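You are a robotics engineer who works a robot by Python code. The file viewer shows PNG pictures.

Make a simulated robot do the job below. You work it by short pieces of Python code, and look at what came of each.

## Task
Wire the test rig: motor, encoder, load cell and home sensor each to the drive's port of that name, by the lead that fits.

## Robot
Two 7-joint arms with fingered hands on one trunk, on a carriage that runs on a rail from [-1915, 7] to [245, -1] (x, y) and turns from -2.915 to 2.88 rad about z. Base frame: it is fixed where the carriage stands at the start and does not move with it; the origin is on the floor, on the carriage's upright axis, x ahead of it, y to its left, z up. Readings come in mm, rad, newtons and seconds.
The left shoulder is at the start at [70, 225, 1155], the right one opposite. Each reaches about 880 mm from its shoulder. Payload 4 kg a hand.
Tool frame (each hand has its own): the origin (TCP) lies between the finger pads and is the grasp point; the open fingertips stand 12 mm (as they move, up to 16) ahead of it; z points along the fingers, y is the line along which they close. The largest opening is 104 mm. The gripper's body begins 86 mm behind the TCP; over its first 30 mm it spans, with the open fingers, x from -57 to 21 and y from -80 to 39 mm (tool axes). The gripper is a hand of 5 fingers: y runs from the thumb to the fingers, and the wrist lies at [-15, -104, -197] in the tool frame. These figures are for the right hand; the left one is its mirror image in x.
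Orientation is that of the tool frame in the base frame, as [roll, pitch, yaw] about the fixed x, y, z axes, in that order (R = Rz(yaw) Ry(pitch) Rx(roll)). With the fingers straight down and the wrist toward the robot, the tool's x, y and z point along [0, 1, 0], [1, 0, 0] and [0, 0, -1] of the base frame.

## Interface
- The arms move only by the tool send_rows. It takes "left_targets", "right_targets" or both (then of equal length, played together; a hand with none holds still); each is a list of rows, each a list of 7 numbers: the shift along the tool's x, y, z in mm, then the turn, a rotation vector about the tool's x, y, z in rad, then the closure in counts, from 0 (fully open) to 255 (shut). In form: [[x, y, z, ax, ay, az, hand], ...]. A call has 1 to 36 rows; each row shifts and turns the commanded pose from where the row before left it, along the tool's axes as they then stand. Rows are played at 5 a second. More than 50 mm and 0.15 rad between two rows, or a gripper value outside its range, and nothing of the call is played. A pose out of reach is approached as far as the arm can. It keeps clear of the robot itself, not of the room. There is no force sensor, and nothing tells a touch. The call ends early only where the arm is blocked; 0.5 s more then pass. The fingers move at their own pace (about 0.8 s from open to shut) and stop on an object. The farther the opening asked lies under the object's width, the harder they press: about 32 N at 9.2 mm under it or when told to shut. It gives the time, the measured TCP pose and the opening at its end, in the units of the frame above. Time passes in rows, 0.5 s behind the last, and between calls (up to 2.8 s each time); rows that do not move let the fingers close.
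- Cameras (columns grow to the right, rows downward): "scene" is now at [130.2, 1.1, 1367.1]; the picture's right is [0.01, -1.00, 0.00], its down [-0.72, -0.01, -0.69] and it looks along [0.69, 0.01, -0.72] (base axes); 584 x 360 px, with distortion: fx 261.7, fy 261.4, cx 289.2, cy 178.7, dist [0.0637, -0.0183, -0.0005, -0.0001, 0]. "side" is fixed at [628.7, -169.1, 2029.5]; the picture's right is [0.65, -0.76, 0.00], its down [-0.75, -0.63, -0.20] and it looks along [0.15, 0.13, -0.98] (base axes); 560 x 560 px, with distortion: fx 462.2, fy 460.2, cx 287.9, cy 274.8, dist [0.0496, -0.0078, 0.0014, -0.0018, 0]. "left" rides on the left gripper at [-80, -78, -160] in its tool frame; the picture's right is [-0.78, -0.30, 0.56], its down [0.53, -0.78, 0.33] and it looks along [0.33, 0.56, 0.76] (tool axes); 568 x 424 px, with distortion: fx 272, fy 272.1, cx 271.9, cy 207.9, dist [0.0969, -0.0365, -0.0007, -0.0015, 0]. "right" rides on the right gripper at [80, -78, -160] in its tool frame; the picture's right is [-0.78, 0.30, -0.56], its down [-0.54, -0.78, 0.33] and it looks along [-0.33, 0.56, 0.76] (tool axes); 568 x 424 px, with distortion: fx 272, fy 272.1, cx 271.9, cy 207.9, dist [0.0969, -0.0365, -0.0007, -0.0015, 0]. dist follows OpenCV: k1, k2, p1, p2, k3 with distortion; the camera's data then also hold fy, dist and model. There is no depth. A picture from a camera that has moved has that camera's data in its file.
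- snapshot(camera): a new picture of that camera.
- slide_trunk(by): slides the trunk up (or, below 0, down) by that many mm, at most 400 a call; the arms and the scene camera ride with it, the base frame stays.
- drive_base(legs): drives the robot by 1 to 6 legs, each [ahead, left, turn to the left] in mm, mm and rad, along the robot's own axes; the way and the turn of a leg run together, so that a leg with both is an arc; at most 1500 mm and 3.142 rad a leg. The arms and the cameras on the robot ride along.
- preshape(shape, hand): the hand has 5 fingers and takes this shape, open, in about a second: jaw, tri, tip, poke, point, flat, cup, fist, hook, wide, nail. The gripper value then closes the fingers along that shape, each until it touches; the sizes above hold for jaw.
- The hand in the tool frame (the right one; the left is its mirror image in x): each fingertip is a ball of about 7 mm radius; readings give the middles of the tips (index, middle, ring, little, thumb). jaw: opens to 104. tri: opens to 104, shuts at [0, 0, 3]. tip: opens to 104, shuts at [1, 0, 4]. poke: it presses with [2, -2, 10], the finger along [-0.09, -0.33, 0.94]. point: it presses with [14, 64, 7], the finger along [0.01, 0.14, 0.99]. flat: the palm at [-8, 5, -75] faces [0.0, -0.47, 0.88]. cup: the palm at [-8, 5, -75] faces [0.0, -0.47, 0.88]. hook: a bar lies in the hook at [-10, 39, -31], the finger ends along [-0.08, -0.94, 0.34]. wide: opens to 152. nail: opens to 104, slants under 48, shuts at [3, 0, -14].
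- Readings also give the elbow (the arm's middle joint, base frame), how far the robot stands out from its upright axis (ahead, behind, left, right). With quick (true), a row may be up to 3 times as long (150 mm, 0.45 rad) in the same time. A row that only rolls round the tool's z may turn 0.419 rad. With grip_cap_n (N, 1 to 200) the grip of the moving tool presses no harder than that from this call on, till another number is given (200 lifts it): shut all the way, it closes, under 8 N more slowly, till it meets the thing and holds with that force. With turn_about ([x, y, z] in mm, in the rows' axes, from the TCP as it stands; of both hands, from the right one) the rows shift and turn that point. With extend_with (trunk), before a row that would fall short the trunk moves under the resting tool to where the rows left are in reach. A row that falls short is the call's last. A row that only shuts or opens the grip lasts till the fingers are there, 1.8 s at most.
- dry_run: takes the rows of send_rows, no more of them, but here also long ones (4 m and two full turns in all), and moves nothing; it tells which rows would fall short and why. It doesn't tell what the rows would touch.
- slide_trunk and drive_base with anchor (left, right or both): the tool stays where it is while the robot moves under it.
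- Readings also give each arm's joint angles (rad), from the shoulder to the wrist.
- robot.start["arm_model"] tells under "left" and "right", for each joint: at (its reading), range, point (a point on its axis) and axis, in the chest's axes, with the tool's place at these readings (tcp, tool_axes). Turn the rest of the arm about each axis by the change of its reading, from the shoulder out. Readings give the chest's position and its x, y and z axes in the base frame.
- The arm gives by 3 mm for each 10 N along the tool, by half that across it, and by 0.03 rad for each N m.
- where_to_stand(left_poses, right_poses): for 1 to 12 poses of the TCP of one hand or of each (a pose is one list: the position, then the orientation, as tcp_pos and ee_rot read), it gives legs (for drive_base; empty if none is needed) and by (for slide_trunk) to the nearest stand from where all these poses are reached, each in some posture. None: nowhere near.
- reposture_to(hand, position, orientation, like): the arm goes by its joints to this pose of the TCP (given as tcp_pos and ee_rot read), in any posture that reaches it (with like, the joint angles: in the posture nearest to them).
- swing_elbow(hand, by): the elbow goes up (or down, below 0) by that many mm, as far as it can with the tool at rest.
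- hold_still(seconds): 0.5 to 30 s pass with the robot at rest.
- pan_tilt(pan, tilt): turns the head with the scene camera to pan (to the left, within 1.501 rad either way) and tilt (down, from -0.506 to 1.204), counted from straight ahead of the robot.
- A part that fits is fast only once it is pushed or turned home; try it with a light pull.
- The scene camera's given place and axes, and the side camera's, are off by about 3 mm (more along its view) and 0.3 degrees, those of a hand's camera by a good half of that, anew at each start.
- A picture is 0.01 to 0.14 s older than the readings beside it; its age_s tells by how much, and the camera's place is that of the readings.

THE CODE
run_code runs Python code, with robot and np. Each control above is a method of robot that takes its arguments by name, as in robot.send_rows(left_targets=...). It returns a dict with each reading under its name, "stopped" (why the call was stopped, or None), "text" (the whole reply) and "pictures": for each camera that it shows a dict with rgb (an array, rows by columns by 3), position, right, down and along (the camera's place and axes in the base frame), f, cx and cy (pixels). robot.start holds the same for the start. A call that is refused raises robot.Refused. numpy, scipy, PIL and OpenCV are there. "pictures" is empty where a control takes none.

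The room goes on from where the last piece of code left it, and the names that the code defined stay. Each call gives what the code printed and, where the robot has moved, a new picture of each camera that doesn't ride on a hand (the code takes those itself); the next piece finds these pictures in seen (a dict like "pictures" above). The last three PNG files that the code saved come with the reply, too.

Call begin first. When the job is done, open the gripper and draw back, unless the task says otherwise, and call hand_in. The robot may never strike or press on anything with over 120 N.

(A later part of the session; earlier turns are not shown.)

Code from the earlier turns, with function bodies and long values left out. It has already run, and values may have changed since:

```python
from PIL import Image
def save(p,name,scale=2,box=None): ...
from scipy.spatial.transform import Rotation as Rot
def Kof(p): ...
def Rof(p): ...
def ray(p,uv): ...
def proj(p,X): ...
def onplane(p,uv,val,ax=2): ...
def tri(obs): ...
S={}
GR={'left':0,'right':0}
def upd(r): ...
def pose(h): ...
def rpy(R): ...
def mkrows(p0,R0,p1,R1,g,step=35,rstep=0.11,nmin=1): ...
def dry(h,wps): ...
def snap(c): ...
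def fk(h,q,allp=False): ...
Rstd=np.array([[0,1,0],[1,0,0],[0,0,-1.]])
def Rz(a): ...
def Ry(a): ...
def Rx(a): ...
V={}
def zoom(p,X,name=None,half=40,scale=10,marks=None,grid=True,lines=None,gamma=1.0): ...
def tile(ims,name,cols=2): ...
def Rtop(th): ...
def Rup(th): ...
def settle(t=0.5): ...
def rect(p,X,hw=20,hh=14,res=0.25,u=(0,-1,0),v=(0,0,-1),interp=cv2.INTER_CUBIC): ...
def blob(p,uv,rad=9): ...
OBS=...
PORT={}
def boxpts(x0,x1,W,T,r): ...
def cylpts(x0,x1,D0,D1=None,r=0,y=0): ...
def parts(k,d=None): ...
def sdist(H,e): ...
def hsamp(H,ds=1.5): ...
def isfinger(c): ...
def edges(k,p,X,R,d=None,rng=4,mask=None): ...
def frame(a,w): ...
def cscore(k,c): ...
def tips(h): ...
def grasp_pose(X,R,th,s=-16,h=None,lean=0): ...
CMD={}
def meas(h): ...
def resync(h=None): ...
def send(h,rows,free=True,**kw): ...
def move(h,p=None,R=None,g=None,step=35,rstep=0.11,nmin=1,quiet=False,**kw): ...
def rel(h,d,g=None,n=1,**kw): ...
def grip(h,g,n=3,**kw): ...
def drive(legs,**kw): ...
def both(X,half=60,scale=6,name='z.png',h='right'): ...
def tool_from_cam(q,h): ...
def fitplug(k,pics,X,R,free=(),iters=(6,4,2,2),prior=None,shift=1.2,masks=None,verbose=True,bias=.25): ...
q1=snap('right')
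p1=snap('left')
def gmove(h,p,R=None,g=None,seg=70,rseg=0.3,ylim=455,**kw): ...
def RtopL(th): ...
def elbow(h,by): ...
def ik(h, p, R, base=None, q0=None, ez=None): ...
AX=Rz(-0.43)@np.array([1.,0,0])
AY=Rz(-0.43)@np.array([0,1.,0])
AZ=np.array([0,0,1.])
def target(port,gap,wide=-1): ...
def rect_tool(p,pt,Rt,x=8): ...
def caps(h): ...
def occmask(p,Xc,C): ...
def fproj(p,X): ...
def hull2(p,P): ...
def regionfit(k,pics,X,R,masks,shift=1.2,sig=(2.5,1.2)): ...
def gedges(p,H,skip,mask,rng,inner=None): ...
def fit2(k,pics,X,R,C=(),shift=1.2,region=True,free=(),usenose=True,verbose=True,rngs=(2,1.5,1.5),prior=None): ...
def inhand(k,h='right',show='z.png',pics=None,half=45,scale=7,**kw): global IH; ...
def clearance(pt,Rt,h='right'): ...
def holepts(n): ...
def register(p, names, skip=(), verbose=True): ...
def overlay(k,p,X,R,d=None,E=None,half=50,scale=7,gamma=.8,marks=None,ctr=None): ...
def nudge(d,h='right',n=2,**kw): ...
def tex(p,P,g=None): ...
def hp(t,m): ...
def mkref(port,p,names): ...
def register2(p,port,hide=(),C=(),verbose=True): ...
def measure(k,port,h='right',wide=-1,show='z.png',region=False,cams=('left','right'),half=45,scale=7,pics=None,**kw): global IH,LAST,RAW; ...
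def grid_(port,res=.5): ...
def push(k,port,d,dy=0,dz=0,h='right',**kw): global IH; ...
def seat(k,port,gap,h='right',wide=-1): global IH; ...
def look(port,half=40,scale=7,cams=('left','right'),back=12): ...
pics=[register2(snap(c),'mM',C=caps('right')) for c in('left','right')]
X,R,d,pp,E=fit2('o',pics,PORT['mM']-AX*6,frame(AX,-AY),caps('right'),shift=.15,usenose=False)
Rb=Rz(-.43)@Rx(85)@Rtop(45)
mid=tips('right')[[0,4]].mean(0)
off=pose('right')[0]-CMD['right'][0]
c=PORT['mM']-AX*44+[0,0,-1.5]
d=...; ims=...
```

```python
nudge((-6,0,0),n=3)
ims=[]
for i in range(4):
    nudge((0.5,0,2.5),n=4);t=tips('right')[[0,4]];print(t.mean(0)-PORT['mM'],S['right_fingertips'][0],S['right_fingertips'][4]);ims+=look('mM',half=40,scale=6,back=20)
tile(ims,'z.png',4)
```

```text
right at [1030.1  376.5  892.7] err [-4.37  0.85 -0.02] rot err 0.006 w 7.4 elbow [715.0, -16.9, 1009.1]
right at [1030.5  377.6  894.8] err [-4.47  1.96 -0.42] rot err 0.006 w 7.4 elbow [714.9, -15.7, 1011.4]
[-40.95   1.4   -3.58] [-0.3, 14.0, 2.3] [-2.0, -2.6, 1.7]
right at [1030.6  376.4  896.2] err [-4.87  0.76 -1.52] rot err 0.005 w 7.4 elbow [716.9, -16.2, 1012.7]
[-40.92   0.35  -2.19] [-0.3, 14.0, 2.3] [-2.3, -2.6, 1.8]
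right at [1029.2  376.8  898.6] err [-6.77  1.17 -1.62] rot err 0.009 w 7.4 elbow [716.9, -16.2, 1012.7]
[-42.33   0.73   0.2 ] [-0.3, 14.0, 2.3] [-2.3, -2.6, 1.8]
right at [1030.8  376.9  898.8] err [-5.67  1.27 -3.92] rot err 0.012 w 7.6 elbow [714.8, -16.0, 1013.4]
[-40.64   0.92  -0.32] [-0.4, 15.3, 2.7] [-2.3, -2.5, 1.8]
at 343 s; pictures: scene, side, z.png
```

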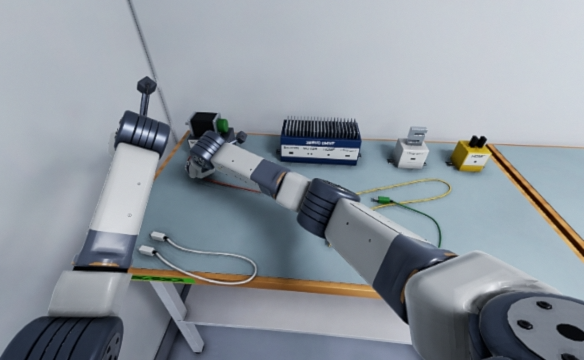

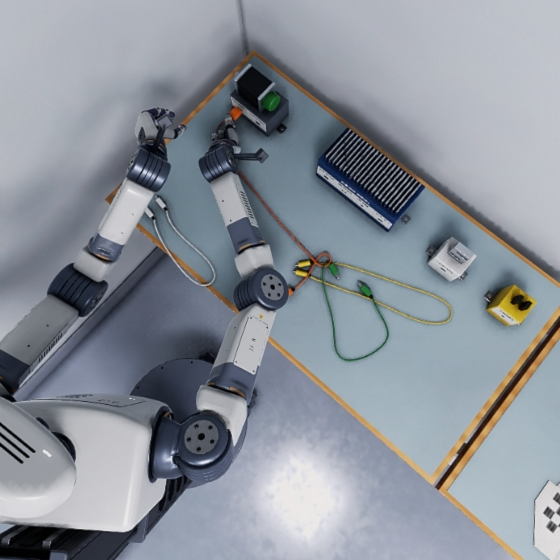

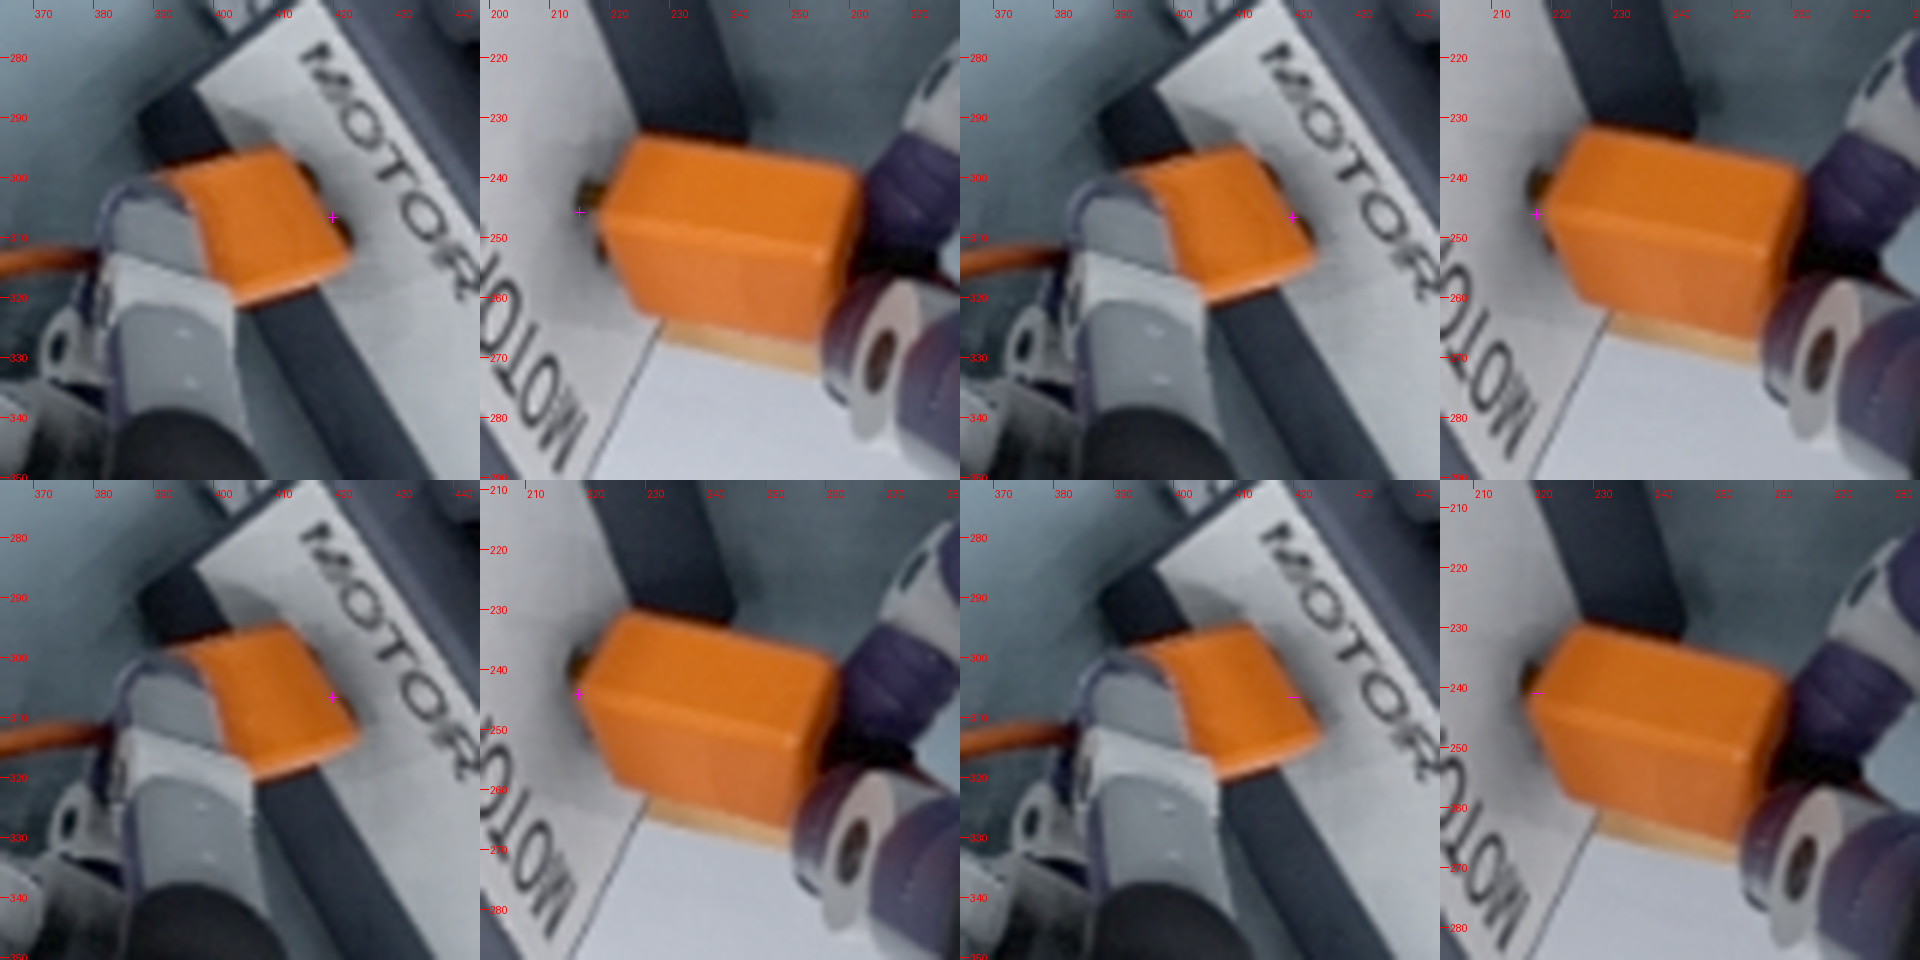

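```python
nudge((-5,0,-6),n=4);print(tips('right')[[0,4]].mean(0)-PORT['mM'])
ims=[]
for n,k in(('mE','d0'),('mE','d1'),('dE','c1'),('dL','b3'),('dM1','c1'),('dH','c0')):
    p=dict(V[k]);p['rgb']=np.clip(p['rgb'].astype(float)*6,0,255).astype(np.uint8)
    ims.append(zoom(p,OBS[n][k],half=20,scale=10,grid=False))
tile(ims,'z.png',3)
tile([zoom(V['f1'],(503,175),half=20,scale=14,gamma=.7),zoom(p1,(520,160),half=25,scale=11,gamma=.7),zoom(V['a3'],(65,187),half=25,scale=11,gamma=.7),zoom(q1,(232,252),half=18,scale=15,gamma=.7)],'z2.png')
```

```text
right at [1029.6  375.5  896.1] err [-1.87 -0.17 -0.62] rot err 0.004 w 7.6 elbow [715.4, -13.8, 1010.1]
[-40.3   -1.28  -1.83]
at 344 s; pictures: scene, side, z.png, z2.png
```

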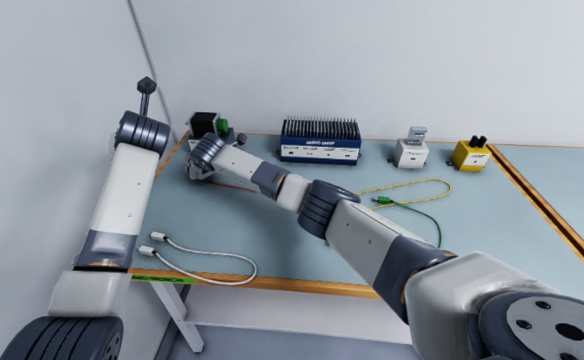

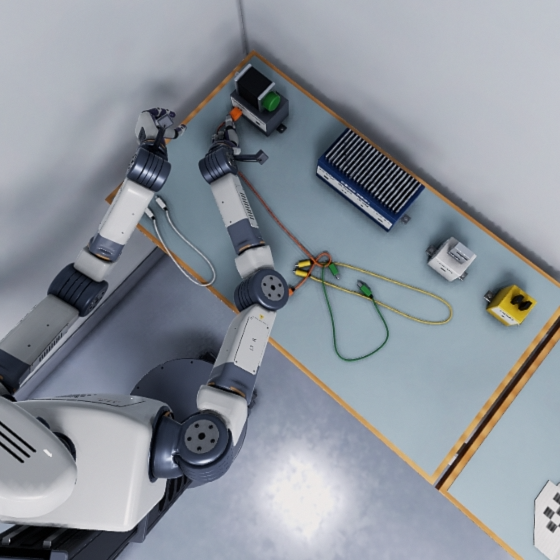

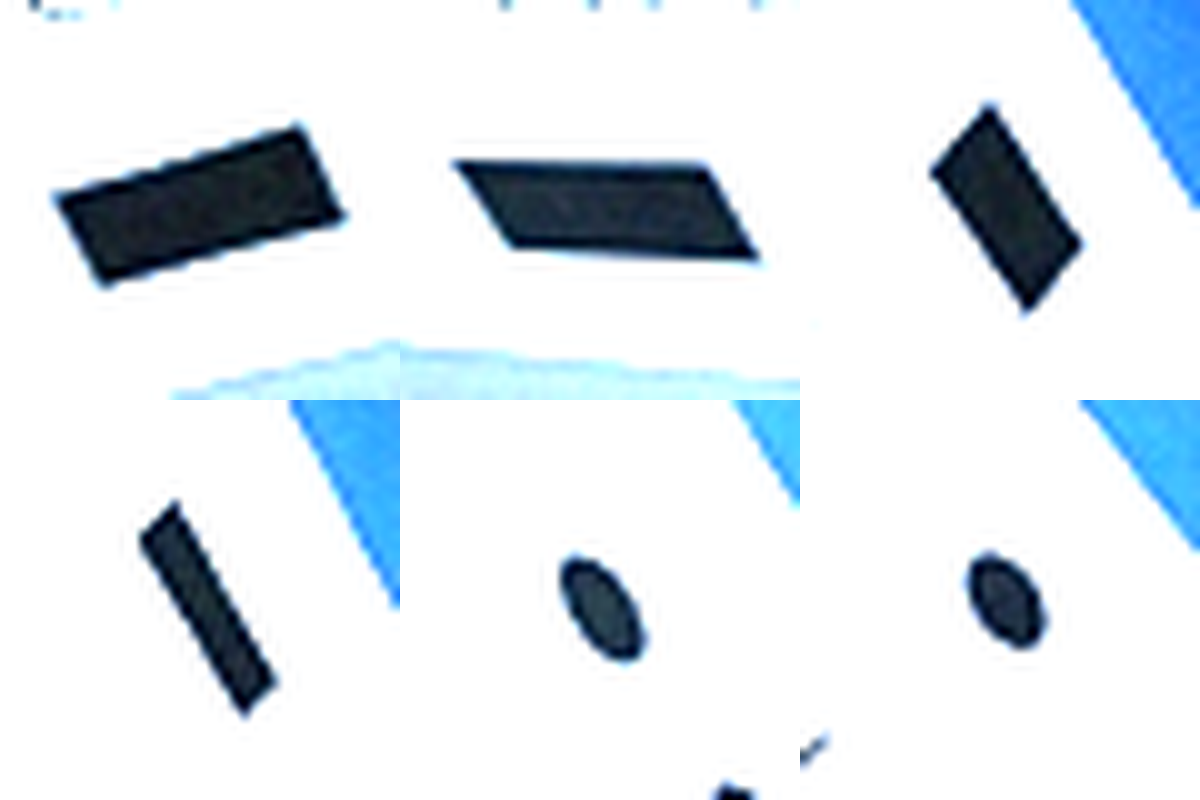

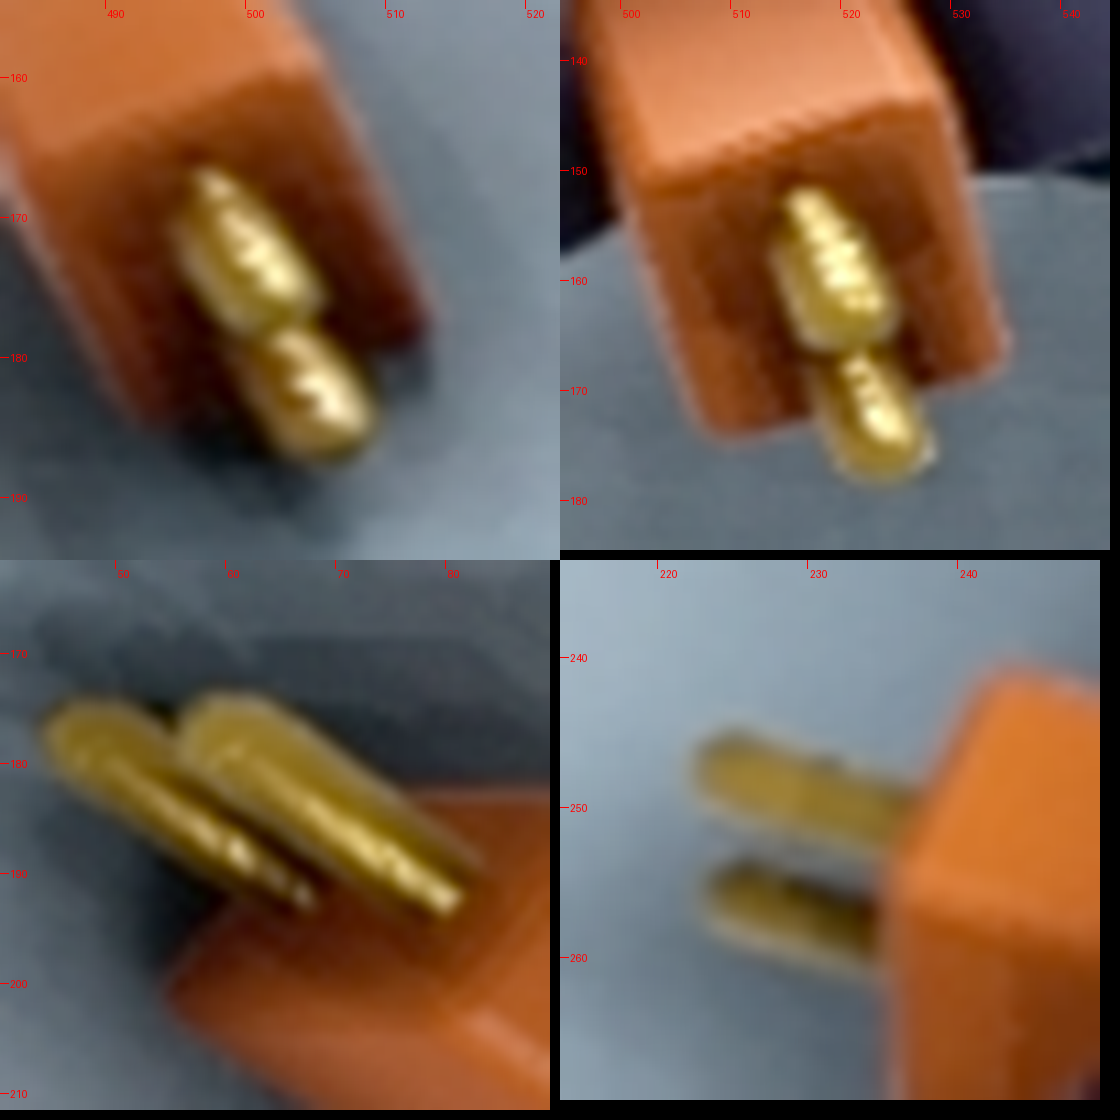

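```python
grip('right',203,n=4)
c=PORT['mM']-AX*24+[0,0,-1]
move('right',c-Rb@np.array([0,0,3.6])+[0,0,-1],Rb,step=5,free=False)
seat('o','mM',6);_,_,i0=measure('o','mM',usenose=False,region=True,show=None,half=40,scale=6)
grip('right',255,n=4,grip_cap_n=12)
ims=[]
for d in(0,-3,-2.5):
    if d: nudge((d,0,0),n=3)
    seat('o','mM',6);_,_,i=measure('o','mM',usenose=False,region=True,show=None,half=40,scale=6);ims+=i
tile(i0+ims,'z.png',4)
```

```text
right width 24.1 tips [0.1, 18.7, 3.7] [-9.2, -4.5, -47.3] [0.5, -19.2, 3.1]
right at [1045.9  375.8  890.9] err [0.43 0.24 0.18] rot err 0.004 w 23.5 elbow [718.8, -7.9, 1021.0]
 reg [ 0.2  -2.79 -0.08] ncc 0.93 seen 0.63
 reg [ 2.05 -0.34 -1.1 ] ncc 0.90 seen 0.65
TIP off port (x,y,z) [ 8.13  1.76 -1.18] gap 3.8 roll,pitch,yaw [1.54 1.95 3.1 ] IH [13.55 -1.31 18.56] tips [0.1, 18.2, 4.8] [0.5, -19.2, 3.1] n [23, 62]
right width 7.8 tips [0.1, 10.9, 4.0] [-7.7, -2.5, -55.4] [-0.7, -13.2, 2.7]
 reg [ 0.2  -2.84 -0.21] ncc 0.92 seen 0.68
 reg [ 2.01 -0.3  -1.13] ncc 0.90 seen 0.65
TIP off port (x,y,z) [ 7.81  1.71 -1.66] gap 4.1 roll,pitch,yaw [0.79 4.25 3.05] IH [13.37 -1.31 18.32] tips [0.1, 10.9, 4.0] [-0.7, -13.2, 2.7] n [29, 44]
right at [1044.9  375.6  890. ] err [ 2.43  0.01 -0.72] rot err 0.006 w 7.5 elbow [718.4, -9.1, 1020.5]
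 reg [ 1.82 -1.65  1.25] ncc 0.92 seen 0.68
 reg [ 1.34  1.9  -0.37] ncc 0.90 seen 0.65
TIP off port (x,y,z) [ 7.71  1.13 -1.43] gap 4.3 roll,pitch,yaw [0.22 3.46 2.46] IH [15.73 -1.35 20.04] tips [0.1, 10.9, 4.0] [0.8, -12.6, 3.5] n [33, 43]
right at [1041.7  374.9  891. ] err [ 1.73 -0.7   0.28] rot err 0.008 w 7.4 elbow [720.3, -17.2, 1017.2]
 reg [ 1.79 -1.74  1.24] ncc 0.92 seen 0.68
 reg [ 1.31  0.54 -0.21] ncc 0.91 seen 0.66
TIP off port (x,y,z) [ 3.96  0.54 -1.77] gap 8.0 roll,pitch,yaw [0.08 5.85 1.93] IH [15.22 -1.46 18.83] tips [0.1, 10.9, 4.0] [0.8, -12.6, 3.5] n [37, 35]
at 352 s; pictures: scene, side, z.png
```

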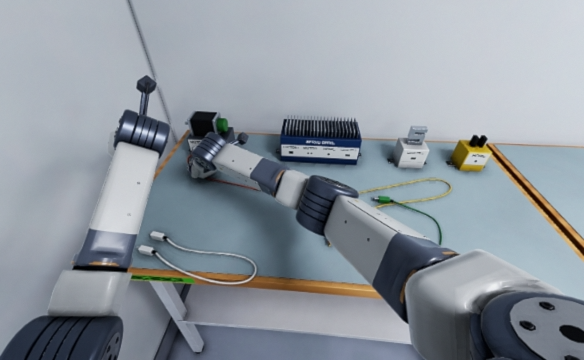

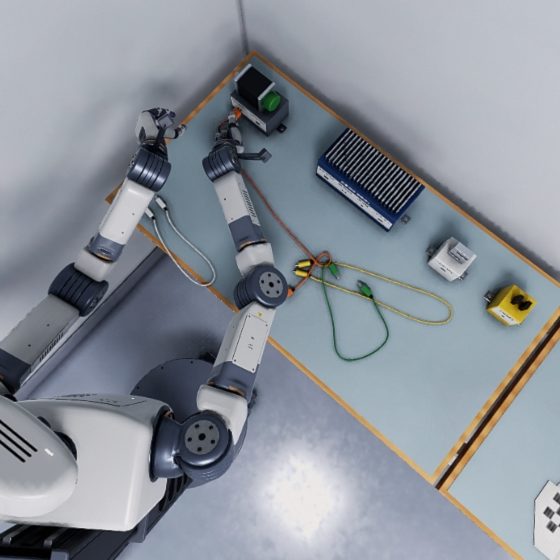

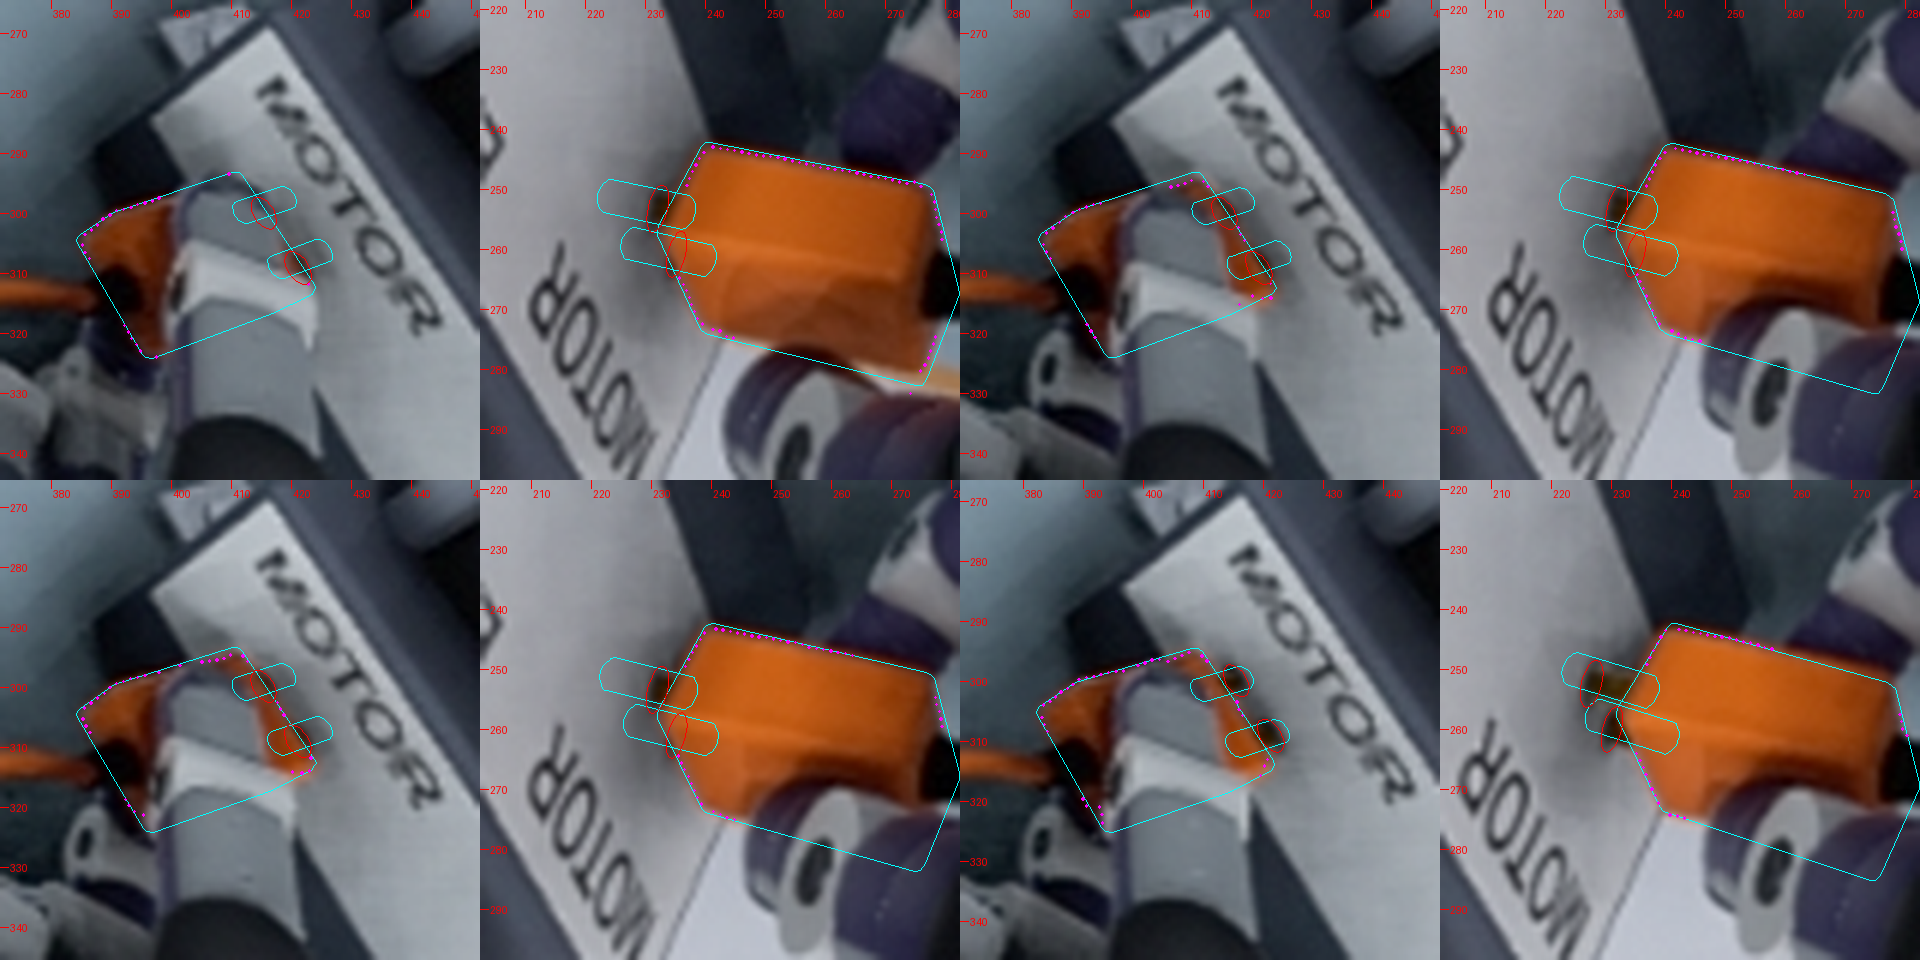

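```python
def wpush(d,az=1.5,ay=1.0,cycles=2,h='right',dz=0,dy=0):
    # forward by d while circling a little about the line
    p0,R0=CMD[h];B=np.c_[AX,AY,AZ];n=int(cycles*8);P=[np.zeros(3)]
    for i in range(1,n+1):
        f=i/n;e=min(1,i/2,(n-i)/2);a=2*np.pi*i/8
        P.append(np.array([d*min(1,f*1.25),dy*f+e*ay*np.cos(a),dz*f+e*az*np.sin(a)]))
    rows=[[float(x) for x in R0.T@B@(b-a)]+[0,0,0,float(GR[h])] for a,b in zip(P,P[1:])]
    send(h,rows,free=False);print('lag',B.T@(pose(h)[0]-CMD[h][0]),S[h+'_fingertips'][0],S[h+'_fingertips'][4])
nudge((2,0.5,-1))
ims=[]
wpush(7);seat('o','mM',4);ims+=measure('o','mM',usenose=False,region=True,show=None,half=40,scale=6)[2]
wpush(4);seat('o','mM',2);ims+=measure('o','mM',usenose=False,region=True,show=None,half=40,scale=6)[2]
tile(ims,'z.png',4)
```

```text
right at [1042.8  376.4  889.6] err [ 0.83  0.31 -0.12] rot err 0.005 w 7.4 elbow [717.3, -10.8, 1019.5]
lag [-4.28  0.83 -1.02] [0.1, 10.9, 4.0] [-1.8, -11.5, 4.1]
 reg [ 1.   -3.08  0.47] ncc 0.91 seen 0.64
 reg [ 2.64  0.91 -1.32] ncc 0.90 seen 0.60
TIP off port (x,y,z) [ 6.16 -0.07 -0.33] gap 5.8 roll,pitch,yaw [-1.   -1.72 -2.18] IH [10.6  -2.29 13.75] tips [0.1, 10.9, 4.0] [-1.8, -11.5, 4.1] n [22, 47]
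lag [-4.78  0.86 -0.72] [0.1, 10.9, 4.0] [-1.8, -11.5, 4.1]
 reg [ 0.99 -3.09  0.44] ncc 0.91 seen 0.60
 reg [1.35 0.92 0.39] ncc 0.90 seen 0.55
TIP off port (x,y,z) [ 7.71 -0.58  0.07] gap 4.3 roll,pitch,yaw [-2.23 -1.45 -3.18] IH [ 9.12 -2.71 11.78] tips [0.1, 10.9, 4.0] [-1.8, -11.5, 4.1] n [25, 40]
at 361 s; pictures: scene, side, z.png
```

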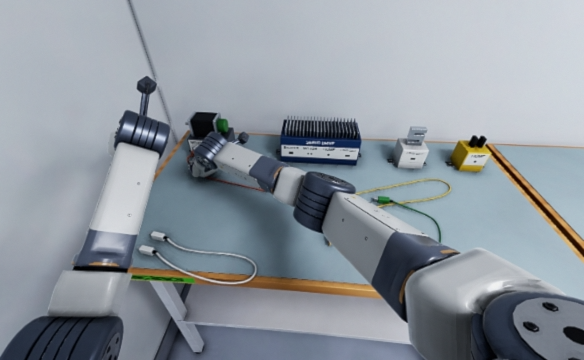

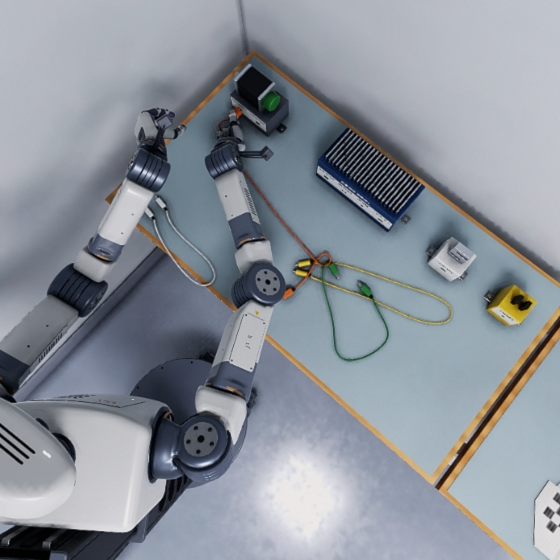

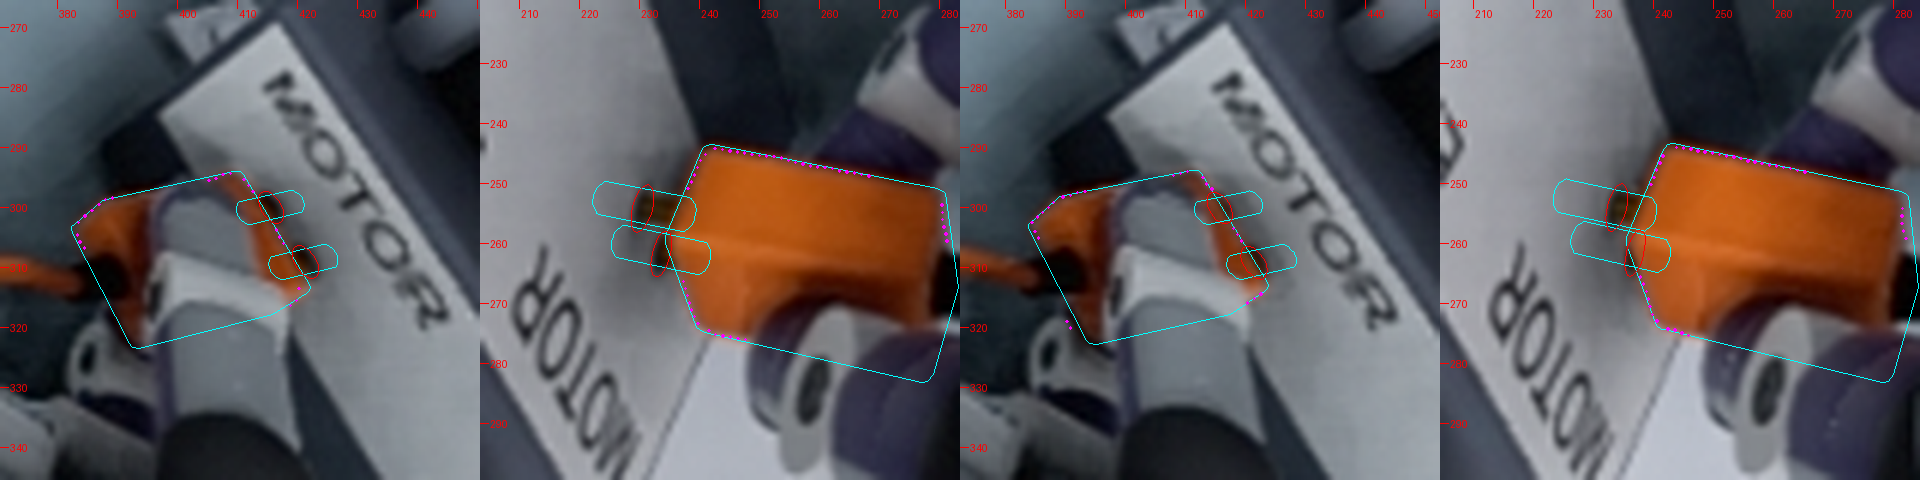

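```python
grip('right',255,n=2,grip_cap_n=18)
ims=[]
wpush(3,dy=-1.3,dz=.5);seat('o','mM',2.5);ims+=measure('o','mM',usenose=False,region=True,show=None,half=40,scale=6)[2]
wpush(3);seat('o','mM',1);ims+=measure('o','mM',usenose=False,region=True,show=None,half=40,scale=6)[2]
tile(ims,'z.png',4)
```

```text
right width 7.2 tips [0.1, 10.9, 4.0] [-8.2, -2.0, -58.8] [-1.8, -11.5, 4.1]
lag [-4.86 -0.22 -1.02] [0.1, 10.9, 4.0] [-2.0, -11.1, 2.2]
 reg [ 1.   -3.02  0.44] ncc 0.90 seen 0.60
 reg [ 1.49  0.79 -1.9 ] ncc 0.87 seen 0.56
TIP off port (x,y,z) [10.32 -0.73 -0.51] gap 1.7 roll,pitch,yaw [-1.2   0.52 -1.16] IH [ 8.27 -2.11 12.06] tips [0.1, 10.9, 4.0] [-2.0, -11.1, 2.2] n [32, 40]
lag [-6.37  0.59 -1.52] [0.1, 10.9, 4.0] [-2.0, -11.1, 2.2]
 reg [ 1.17 -2.52  0.53] ncc 0.90 seen 0.57
 reg [1.91 0.84 0.12] ncc 0.87 seen 0.53
TIP off port (x,y,z) [11.93  1.57 -1.45] gap 0.1 roll,pitch,yaw [-0.25  1.24  2.24] IH [ 6.12 -1.48 12.24] tips [0.1, 10.9, 4.0] [-2.0, -11.1, 2.2] n [31, 45]
at 370 s; pictures: scene, side, z.png
```

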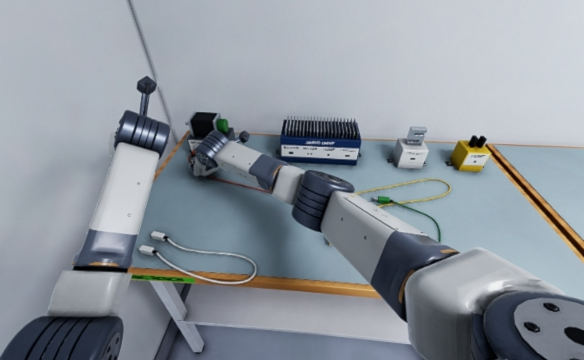

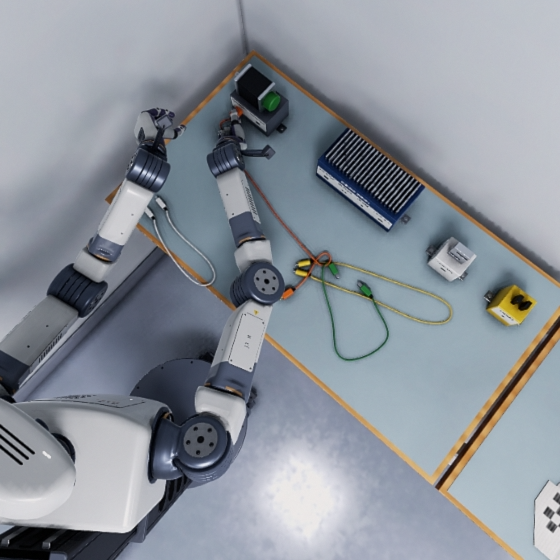

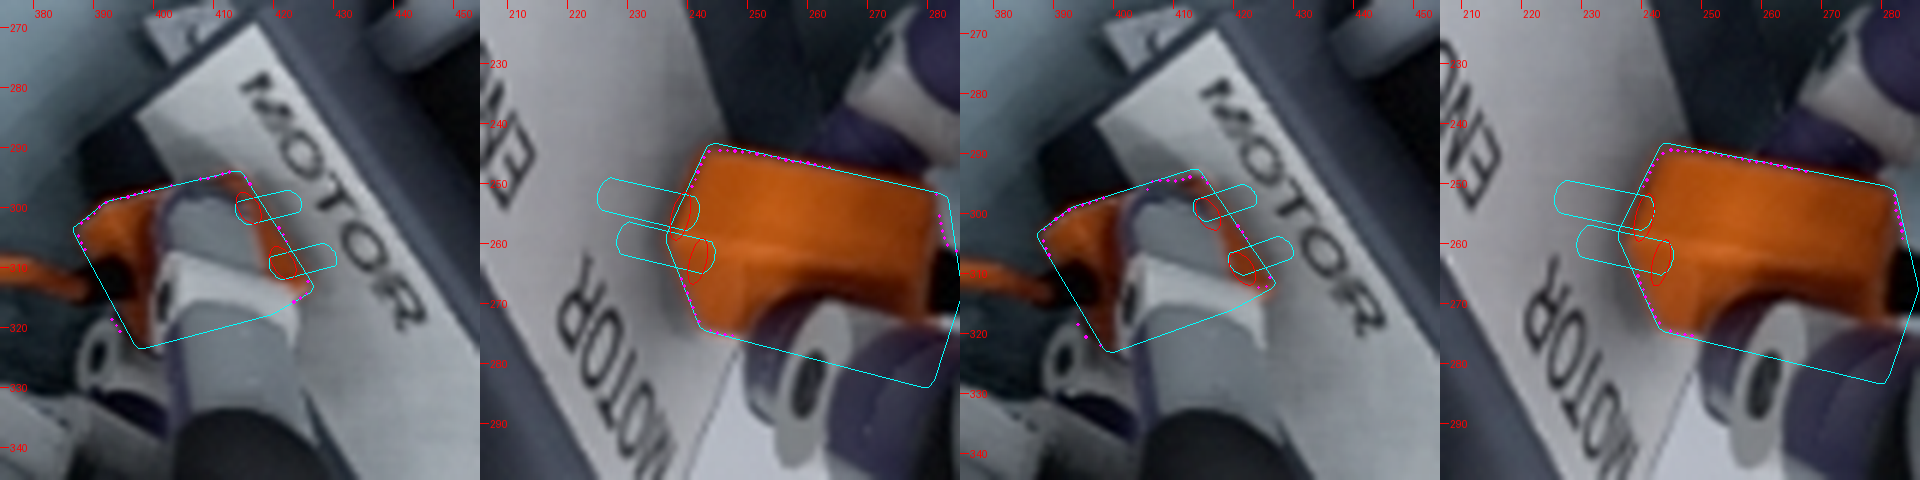

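```python
def free_check(k,port,h='right',show='z.png',gap=0.5,wide=-1,cams=('left','right')):
    settle();body,nose,boot=parts(k);X0=PORT[port]-AX*gap;R0=frame(AX,wide*AY);C=caps(h)
    pics=[snap(c) for c in cams];pics=[register2(p,port,[hull2(p,X0+body@R0.T)],C) for p in pics]
    X,R,d,pp,E=fit2(k,pics,X0,R0,C,shift=.15,usenose=False,verbose=False,prior=lambda X,R:np.r_[((X-PORT[port])@np.c_[AY,AZ])/.4])
    print(port,'free gap %.2f'%((PORT[port]-X)@AX),'off',(X-PORT[port])[1:],'ang',np.degrees(Rot.from_matrix(R@R0.T).as_rotvec()))
    ims=[overlay(k,p,X,R,d,e,half=40,scale=6) for p,e in zip(pp,E)]+[zoom(p,X-R[:,0]*12,half=40,scale=6,gamma=.6) for p in pp]
    if show: tile(ims,show,4)
    return X,R,ims
wpush(2,az=1,ay=.8,cycles=1)
nudge((-6,0,0),n=3)
grip('right',203,n=4)
nudge((-22,0,1),n=5)
free_check('o','mM');
```

```text
lag [-7.87  0.49 -1.32] [0.1, 10.9, 4.0] [-2.0, -11.1, 2.2]
right at [1052.2  375.1  889. ] err [-2.76  0.41 -1.22] rot err 0.003 w 7.3 elbow [720.6, -8.7, 1028.1]
right width 19.2 tips [0.0, 18.4, 3.5] [-8.7, -4.5, -47.9] [0.2, -18.3, 3.3]
right at [1032.1  372.2  890.4] err [-0.86 -2.66 -0.82] rot err 0.004 w 19.2 elbow [722.3, -23.8, 1018.7]
 reg [ 1.3  -3.18  0.78] ncc 0.92 seen 0.67
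 reg [ 1.63  0.84 -1.6 ] ncc 0.93 seen 0.62
mM free gap 0.21 off [ 0.17 -0.23] ang [-0.55  1.35  3.77]
at 376 s; pictures: scene, side, z.png
```

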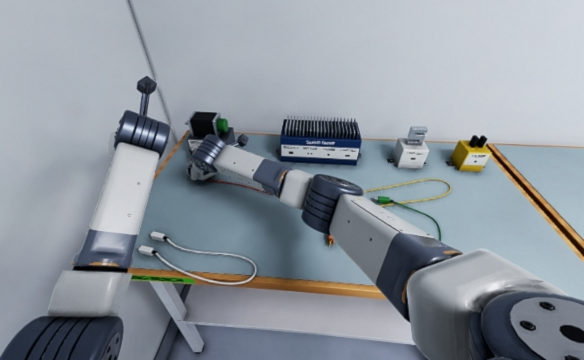

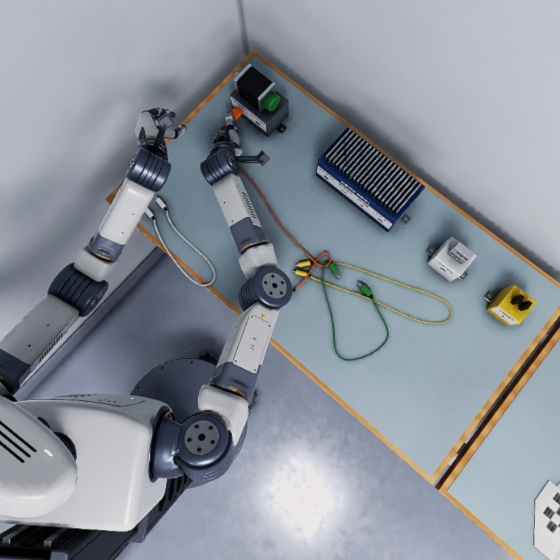

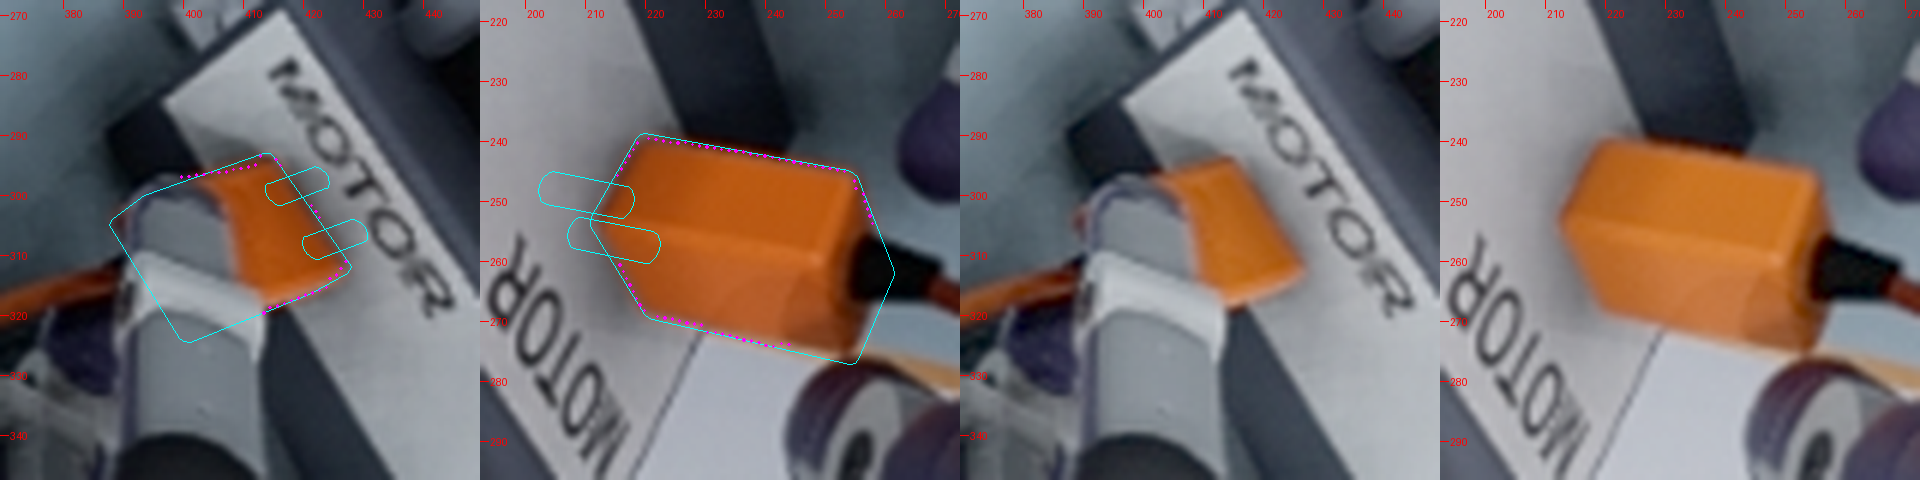

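```python
a=snap('left')
nudge((-8,-22,5),n=5);b=snap('left')
nudge((-10,-20,12),n=4);c=snap('left')
tile([Image.fromarray(p['rgb']).crop((250,220,520,424)).resize((675,510),Image.BICUBIC) for p in(a,b,c)]+[Image.fromarray(snap('right')['rgb'])],'z.png')
```

```text
right at [1024.3  353.3  895.8] err [-0.5   0.38 -0.42] rot err 0.002 w 19.2 elbow [734.1, -53.3, 1015.6]
right at [1013.9  332.   908.4] err [-0.75 -0.99  0.18] rot err 0.002 w 19.2 elbow [737.4, -80.9, 1012.0]
at 379 s; pictures: scene, side, z.png
```

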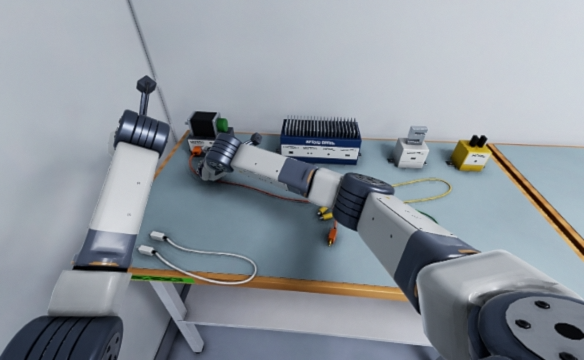

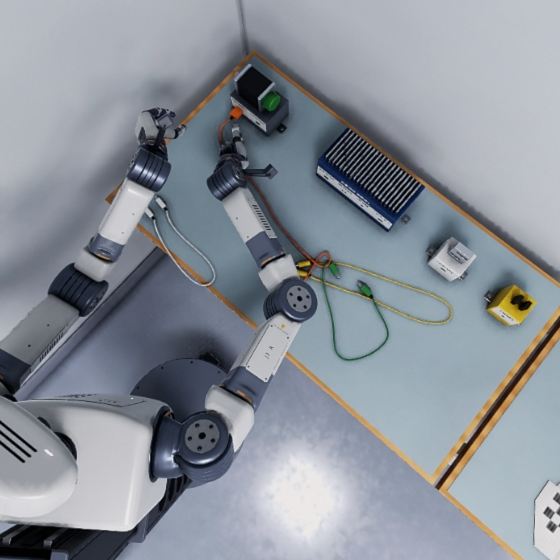

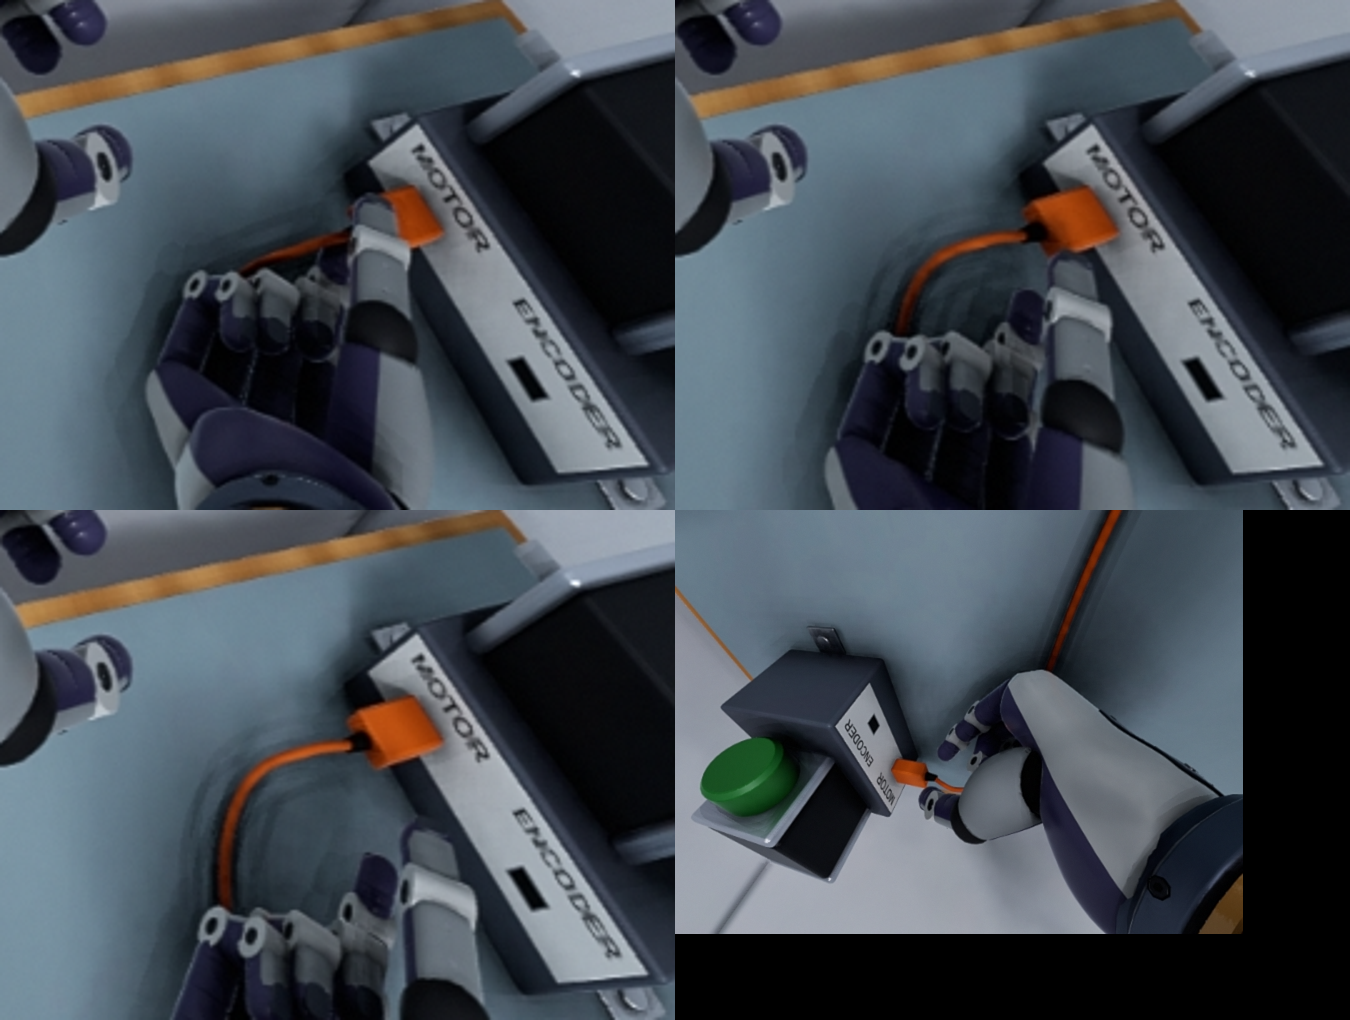

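```python
resync('left')
gmove('right',(990,300,980))
gmove('right',(860,90,1020),Rz(36+80)@Rtop(35)@np.eye(3) if 0 else Rz(60)@Rx(45)@Rtop(35))
gmove('left',(830,380,1050),Rz(30)@Ry(-25)@Rstd)
drive([[0,0,-S['robot x, y, heading'][2]]]);print(pose('left')[0],pose('right')[0],S['left_elbow'],S['right_elbow'])
upd(robot.pan_tilt(pan=0,tilt=0.85))
gmove('right',(860,-150,970),Rz(90)@Rtop(10))
settle();V['h0']=snap('right');save(V['h0'],'z.png',2)
```

```text
right at [989.9 299.  979. ] err [-0.1 -1.  -1. ] rot err 0.003 w 19.2 elbow [748.5, -119.6, 1030.1]
right at [ 859.5   90.3 1019.6] err [-0.5  0.3 -0.4] rot err 0.002 w 19.2 elbow [716.1, -328.6, 1128.7]
left at [ 830.2  380.3 1050.6] err [0.2 0.3 0.6] rot err 0.002 w 22.2 elbow [411.2, 437.4, 1051.2]
[242.2, -3.1, -0.009] [740.0, 2379.0, 332.0, 614.0]
[ 941.3  -42.1 1050.1] [ 794.1 -291.  1019.3] [641.5, 253.9, 1051.6] [433.2, -544.8, 1130.0]
right at [ 860.4 -149.9  970.8] err [0.4 0.1 0.8] rot err 0.006 w 19.2 elbow [562.8, -449.3, 1113.4]
at 403 s; pictures: scene, side, z.png
```

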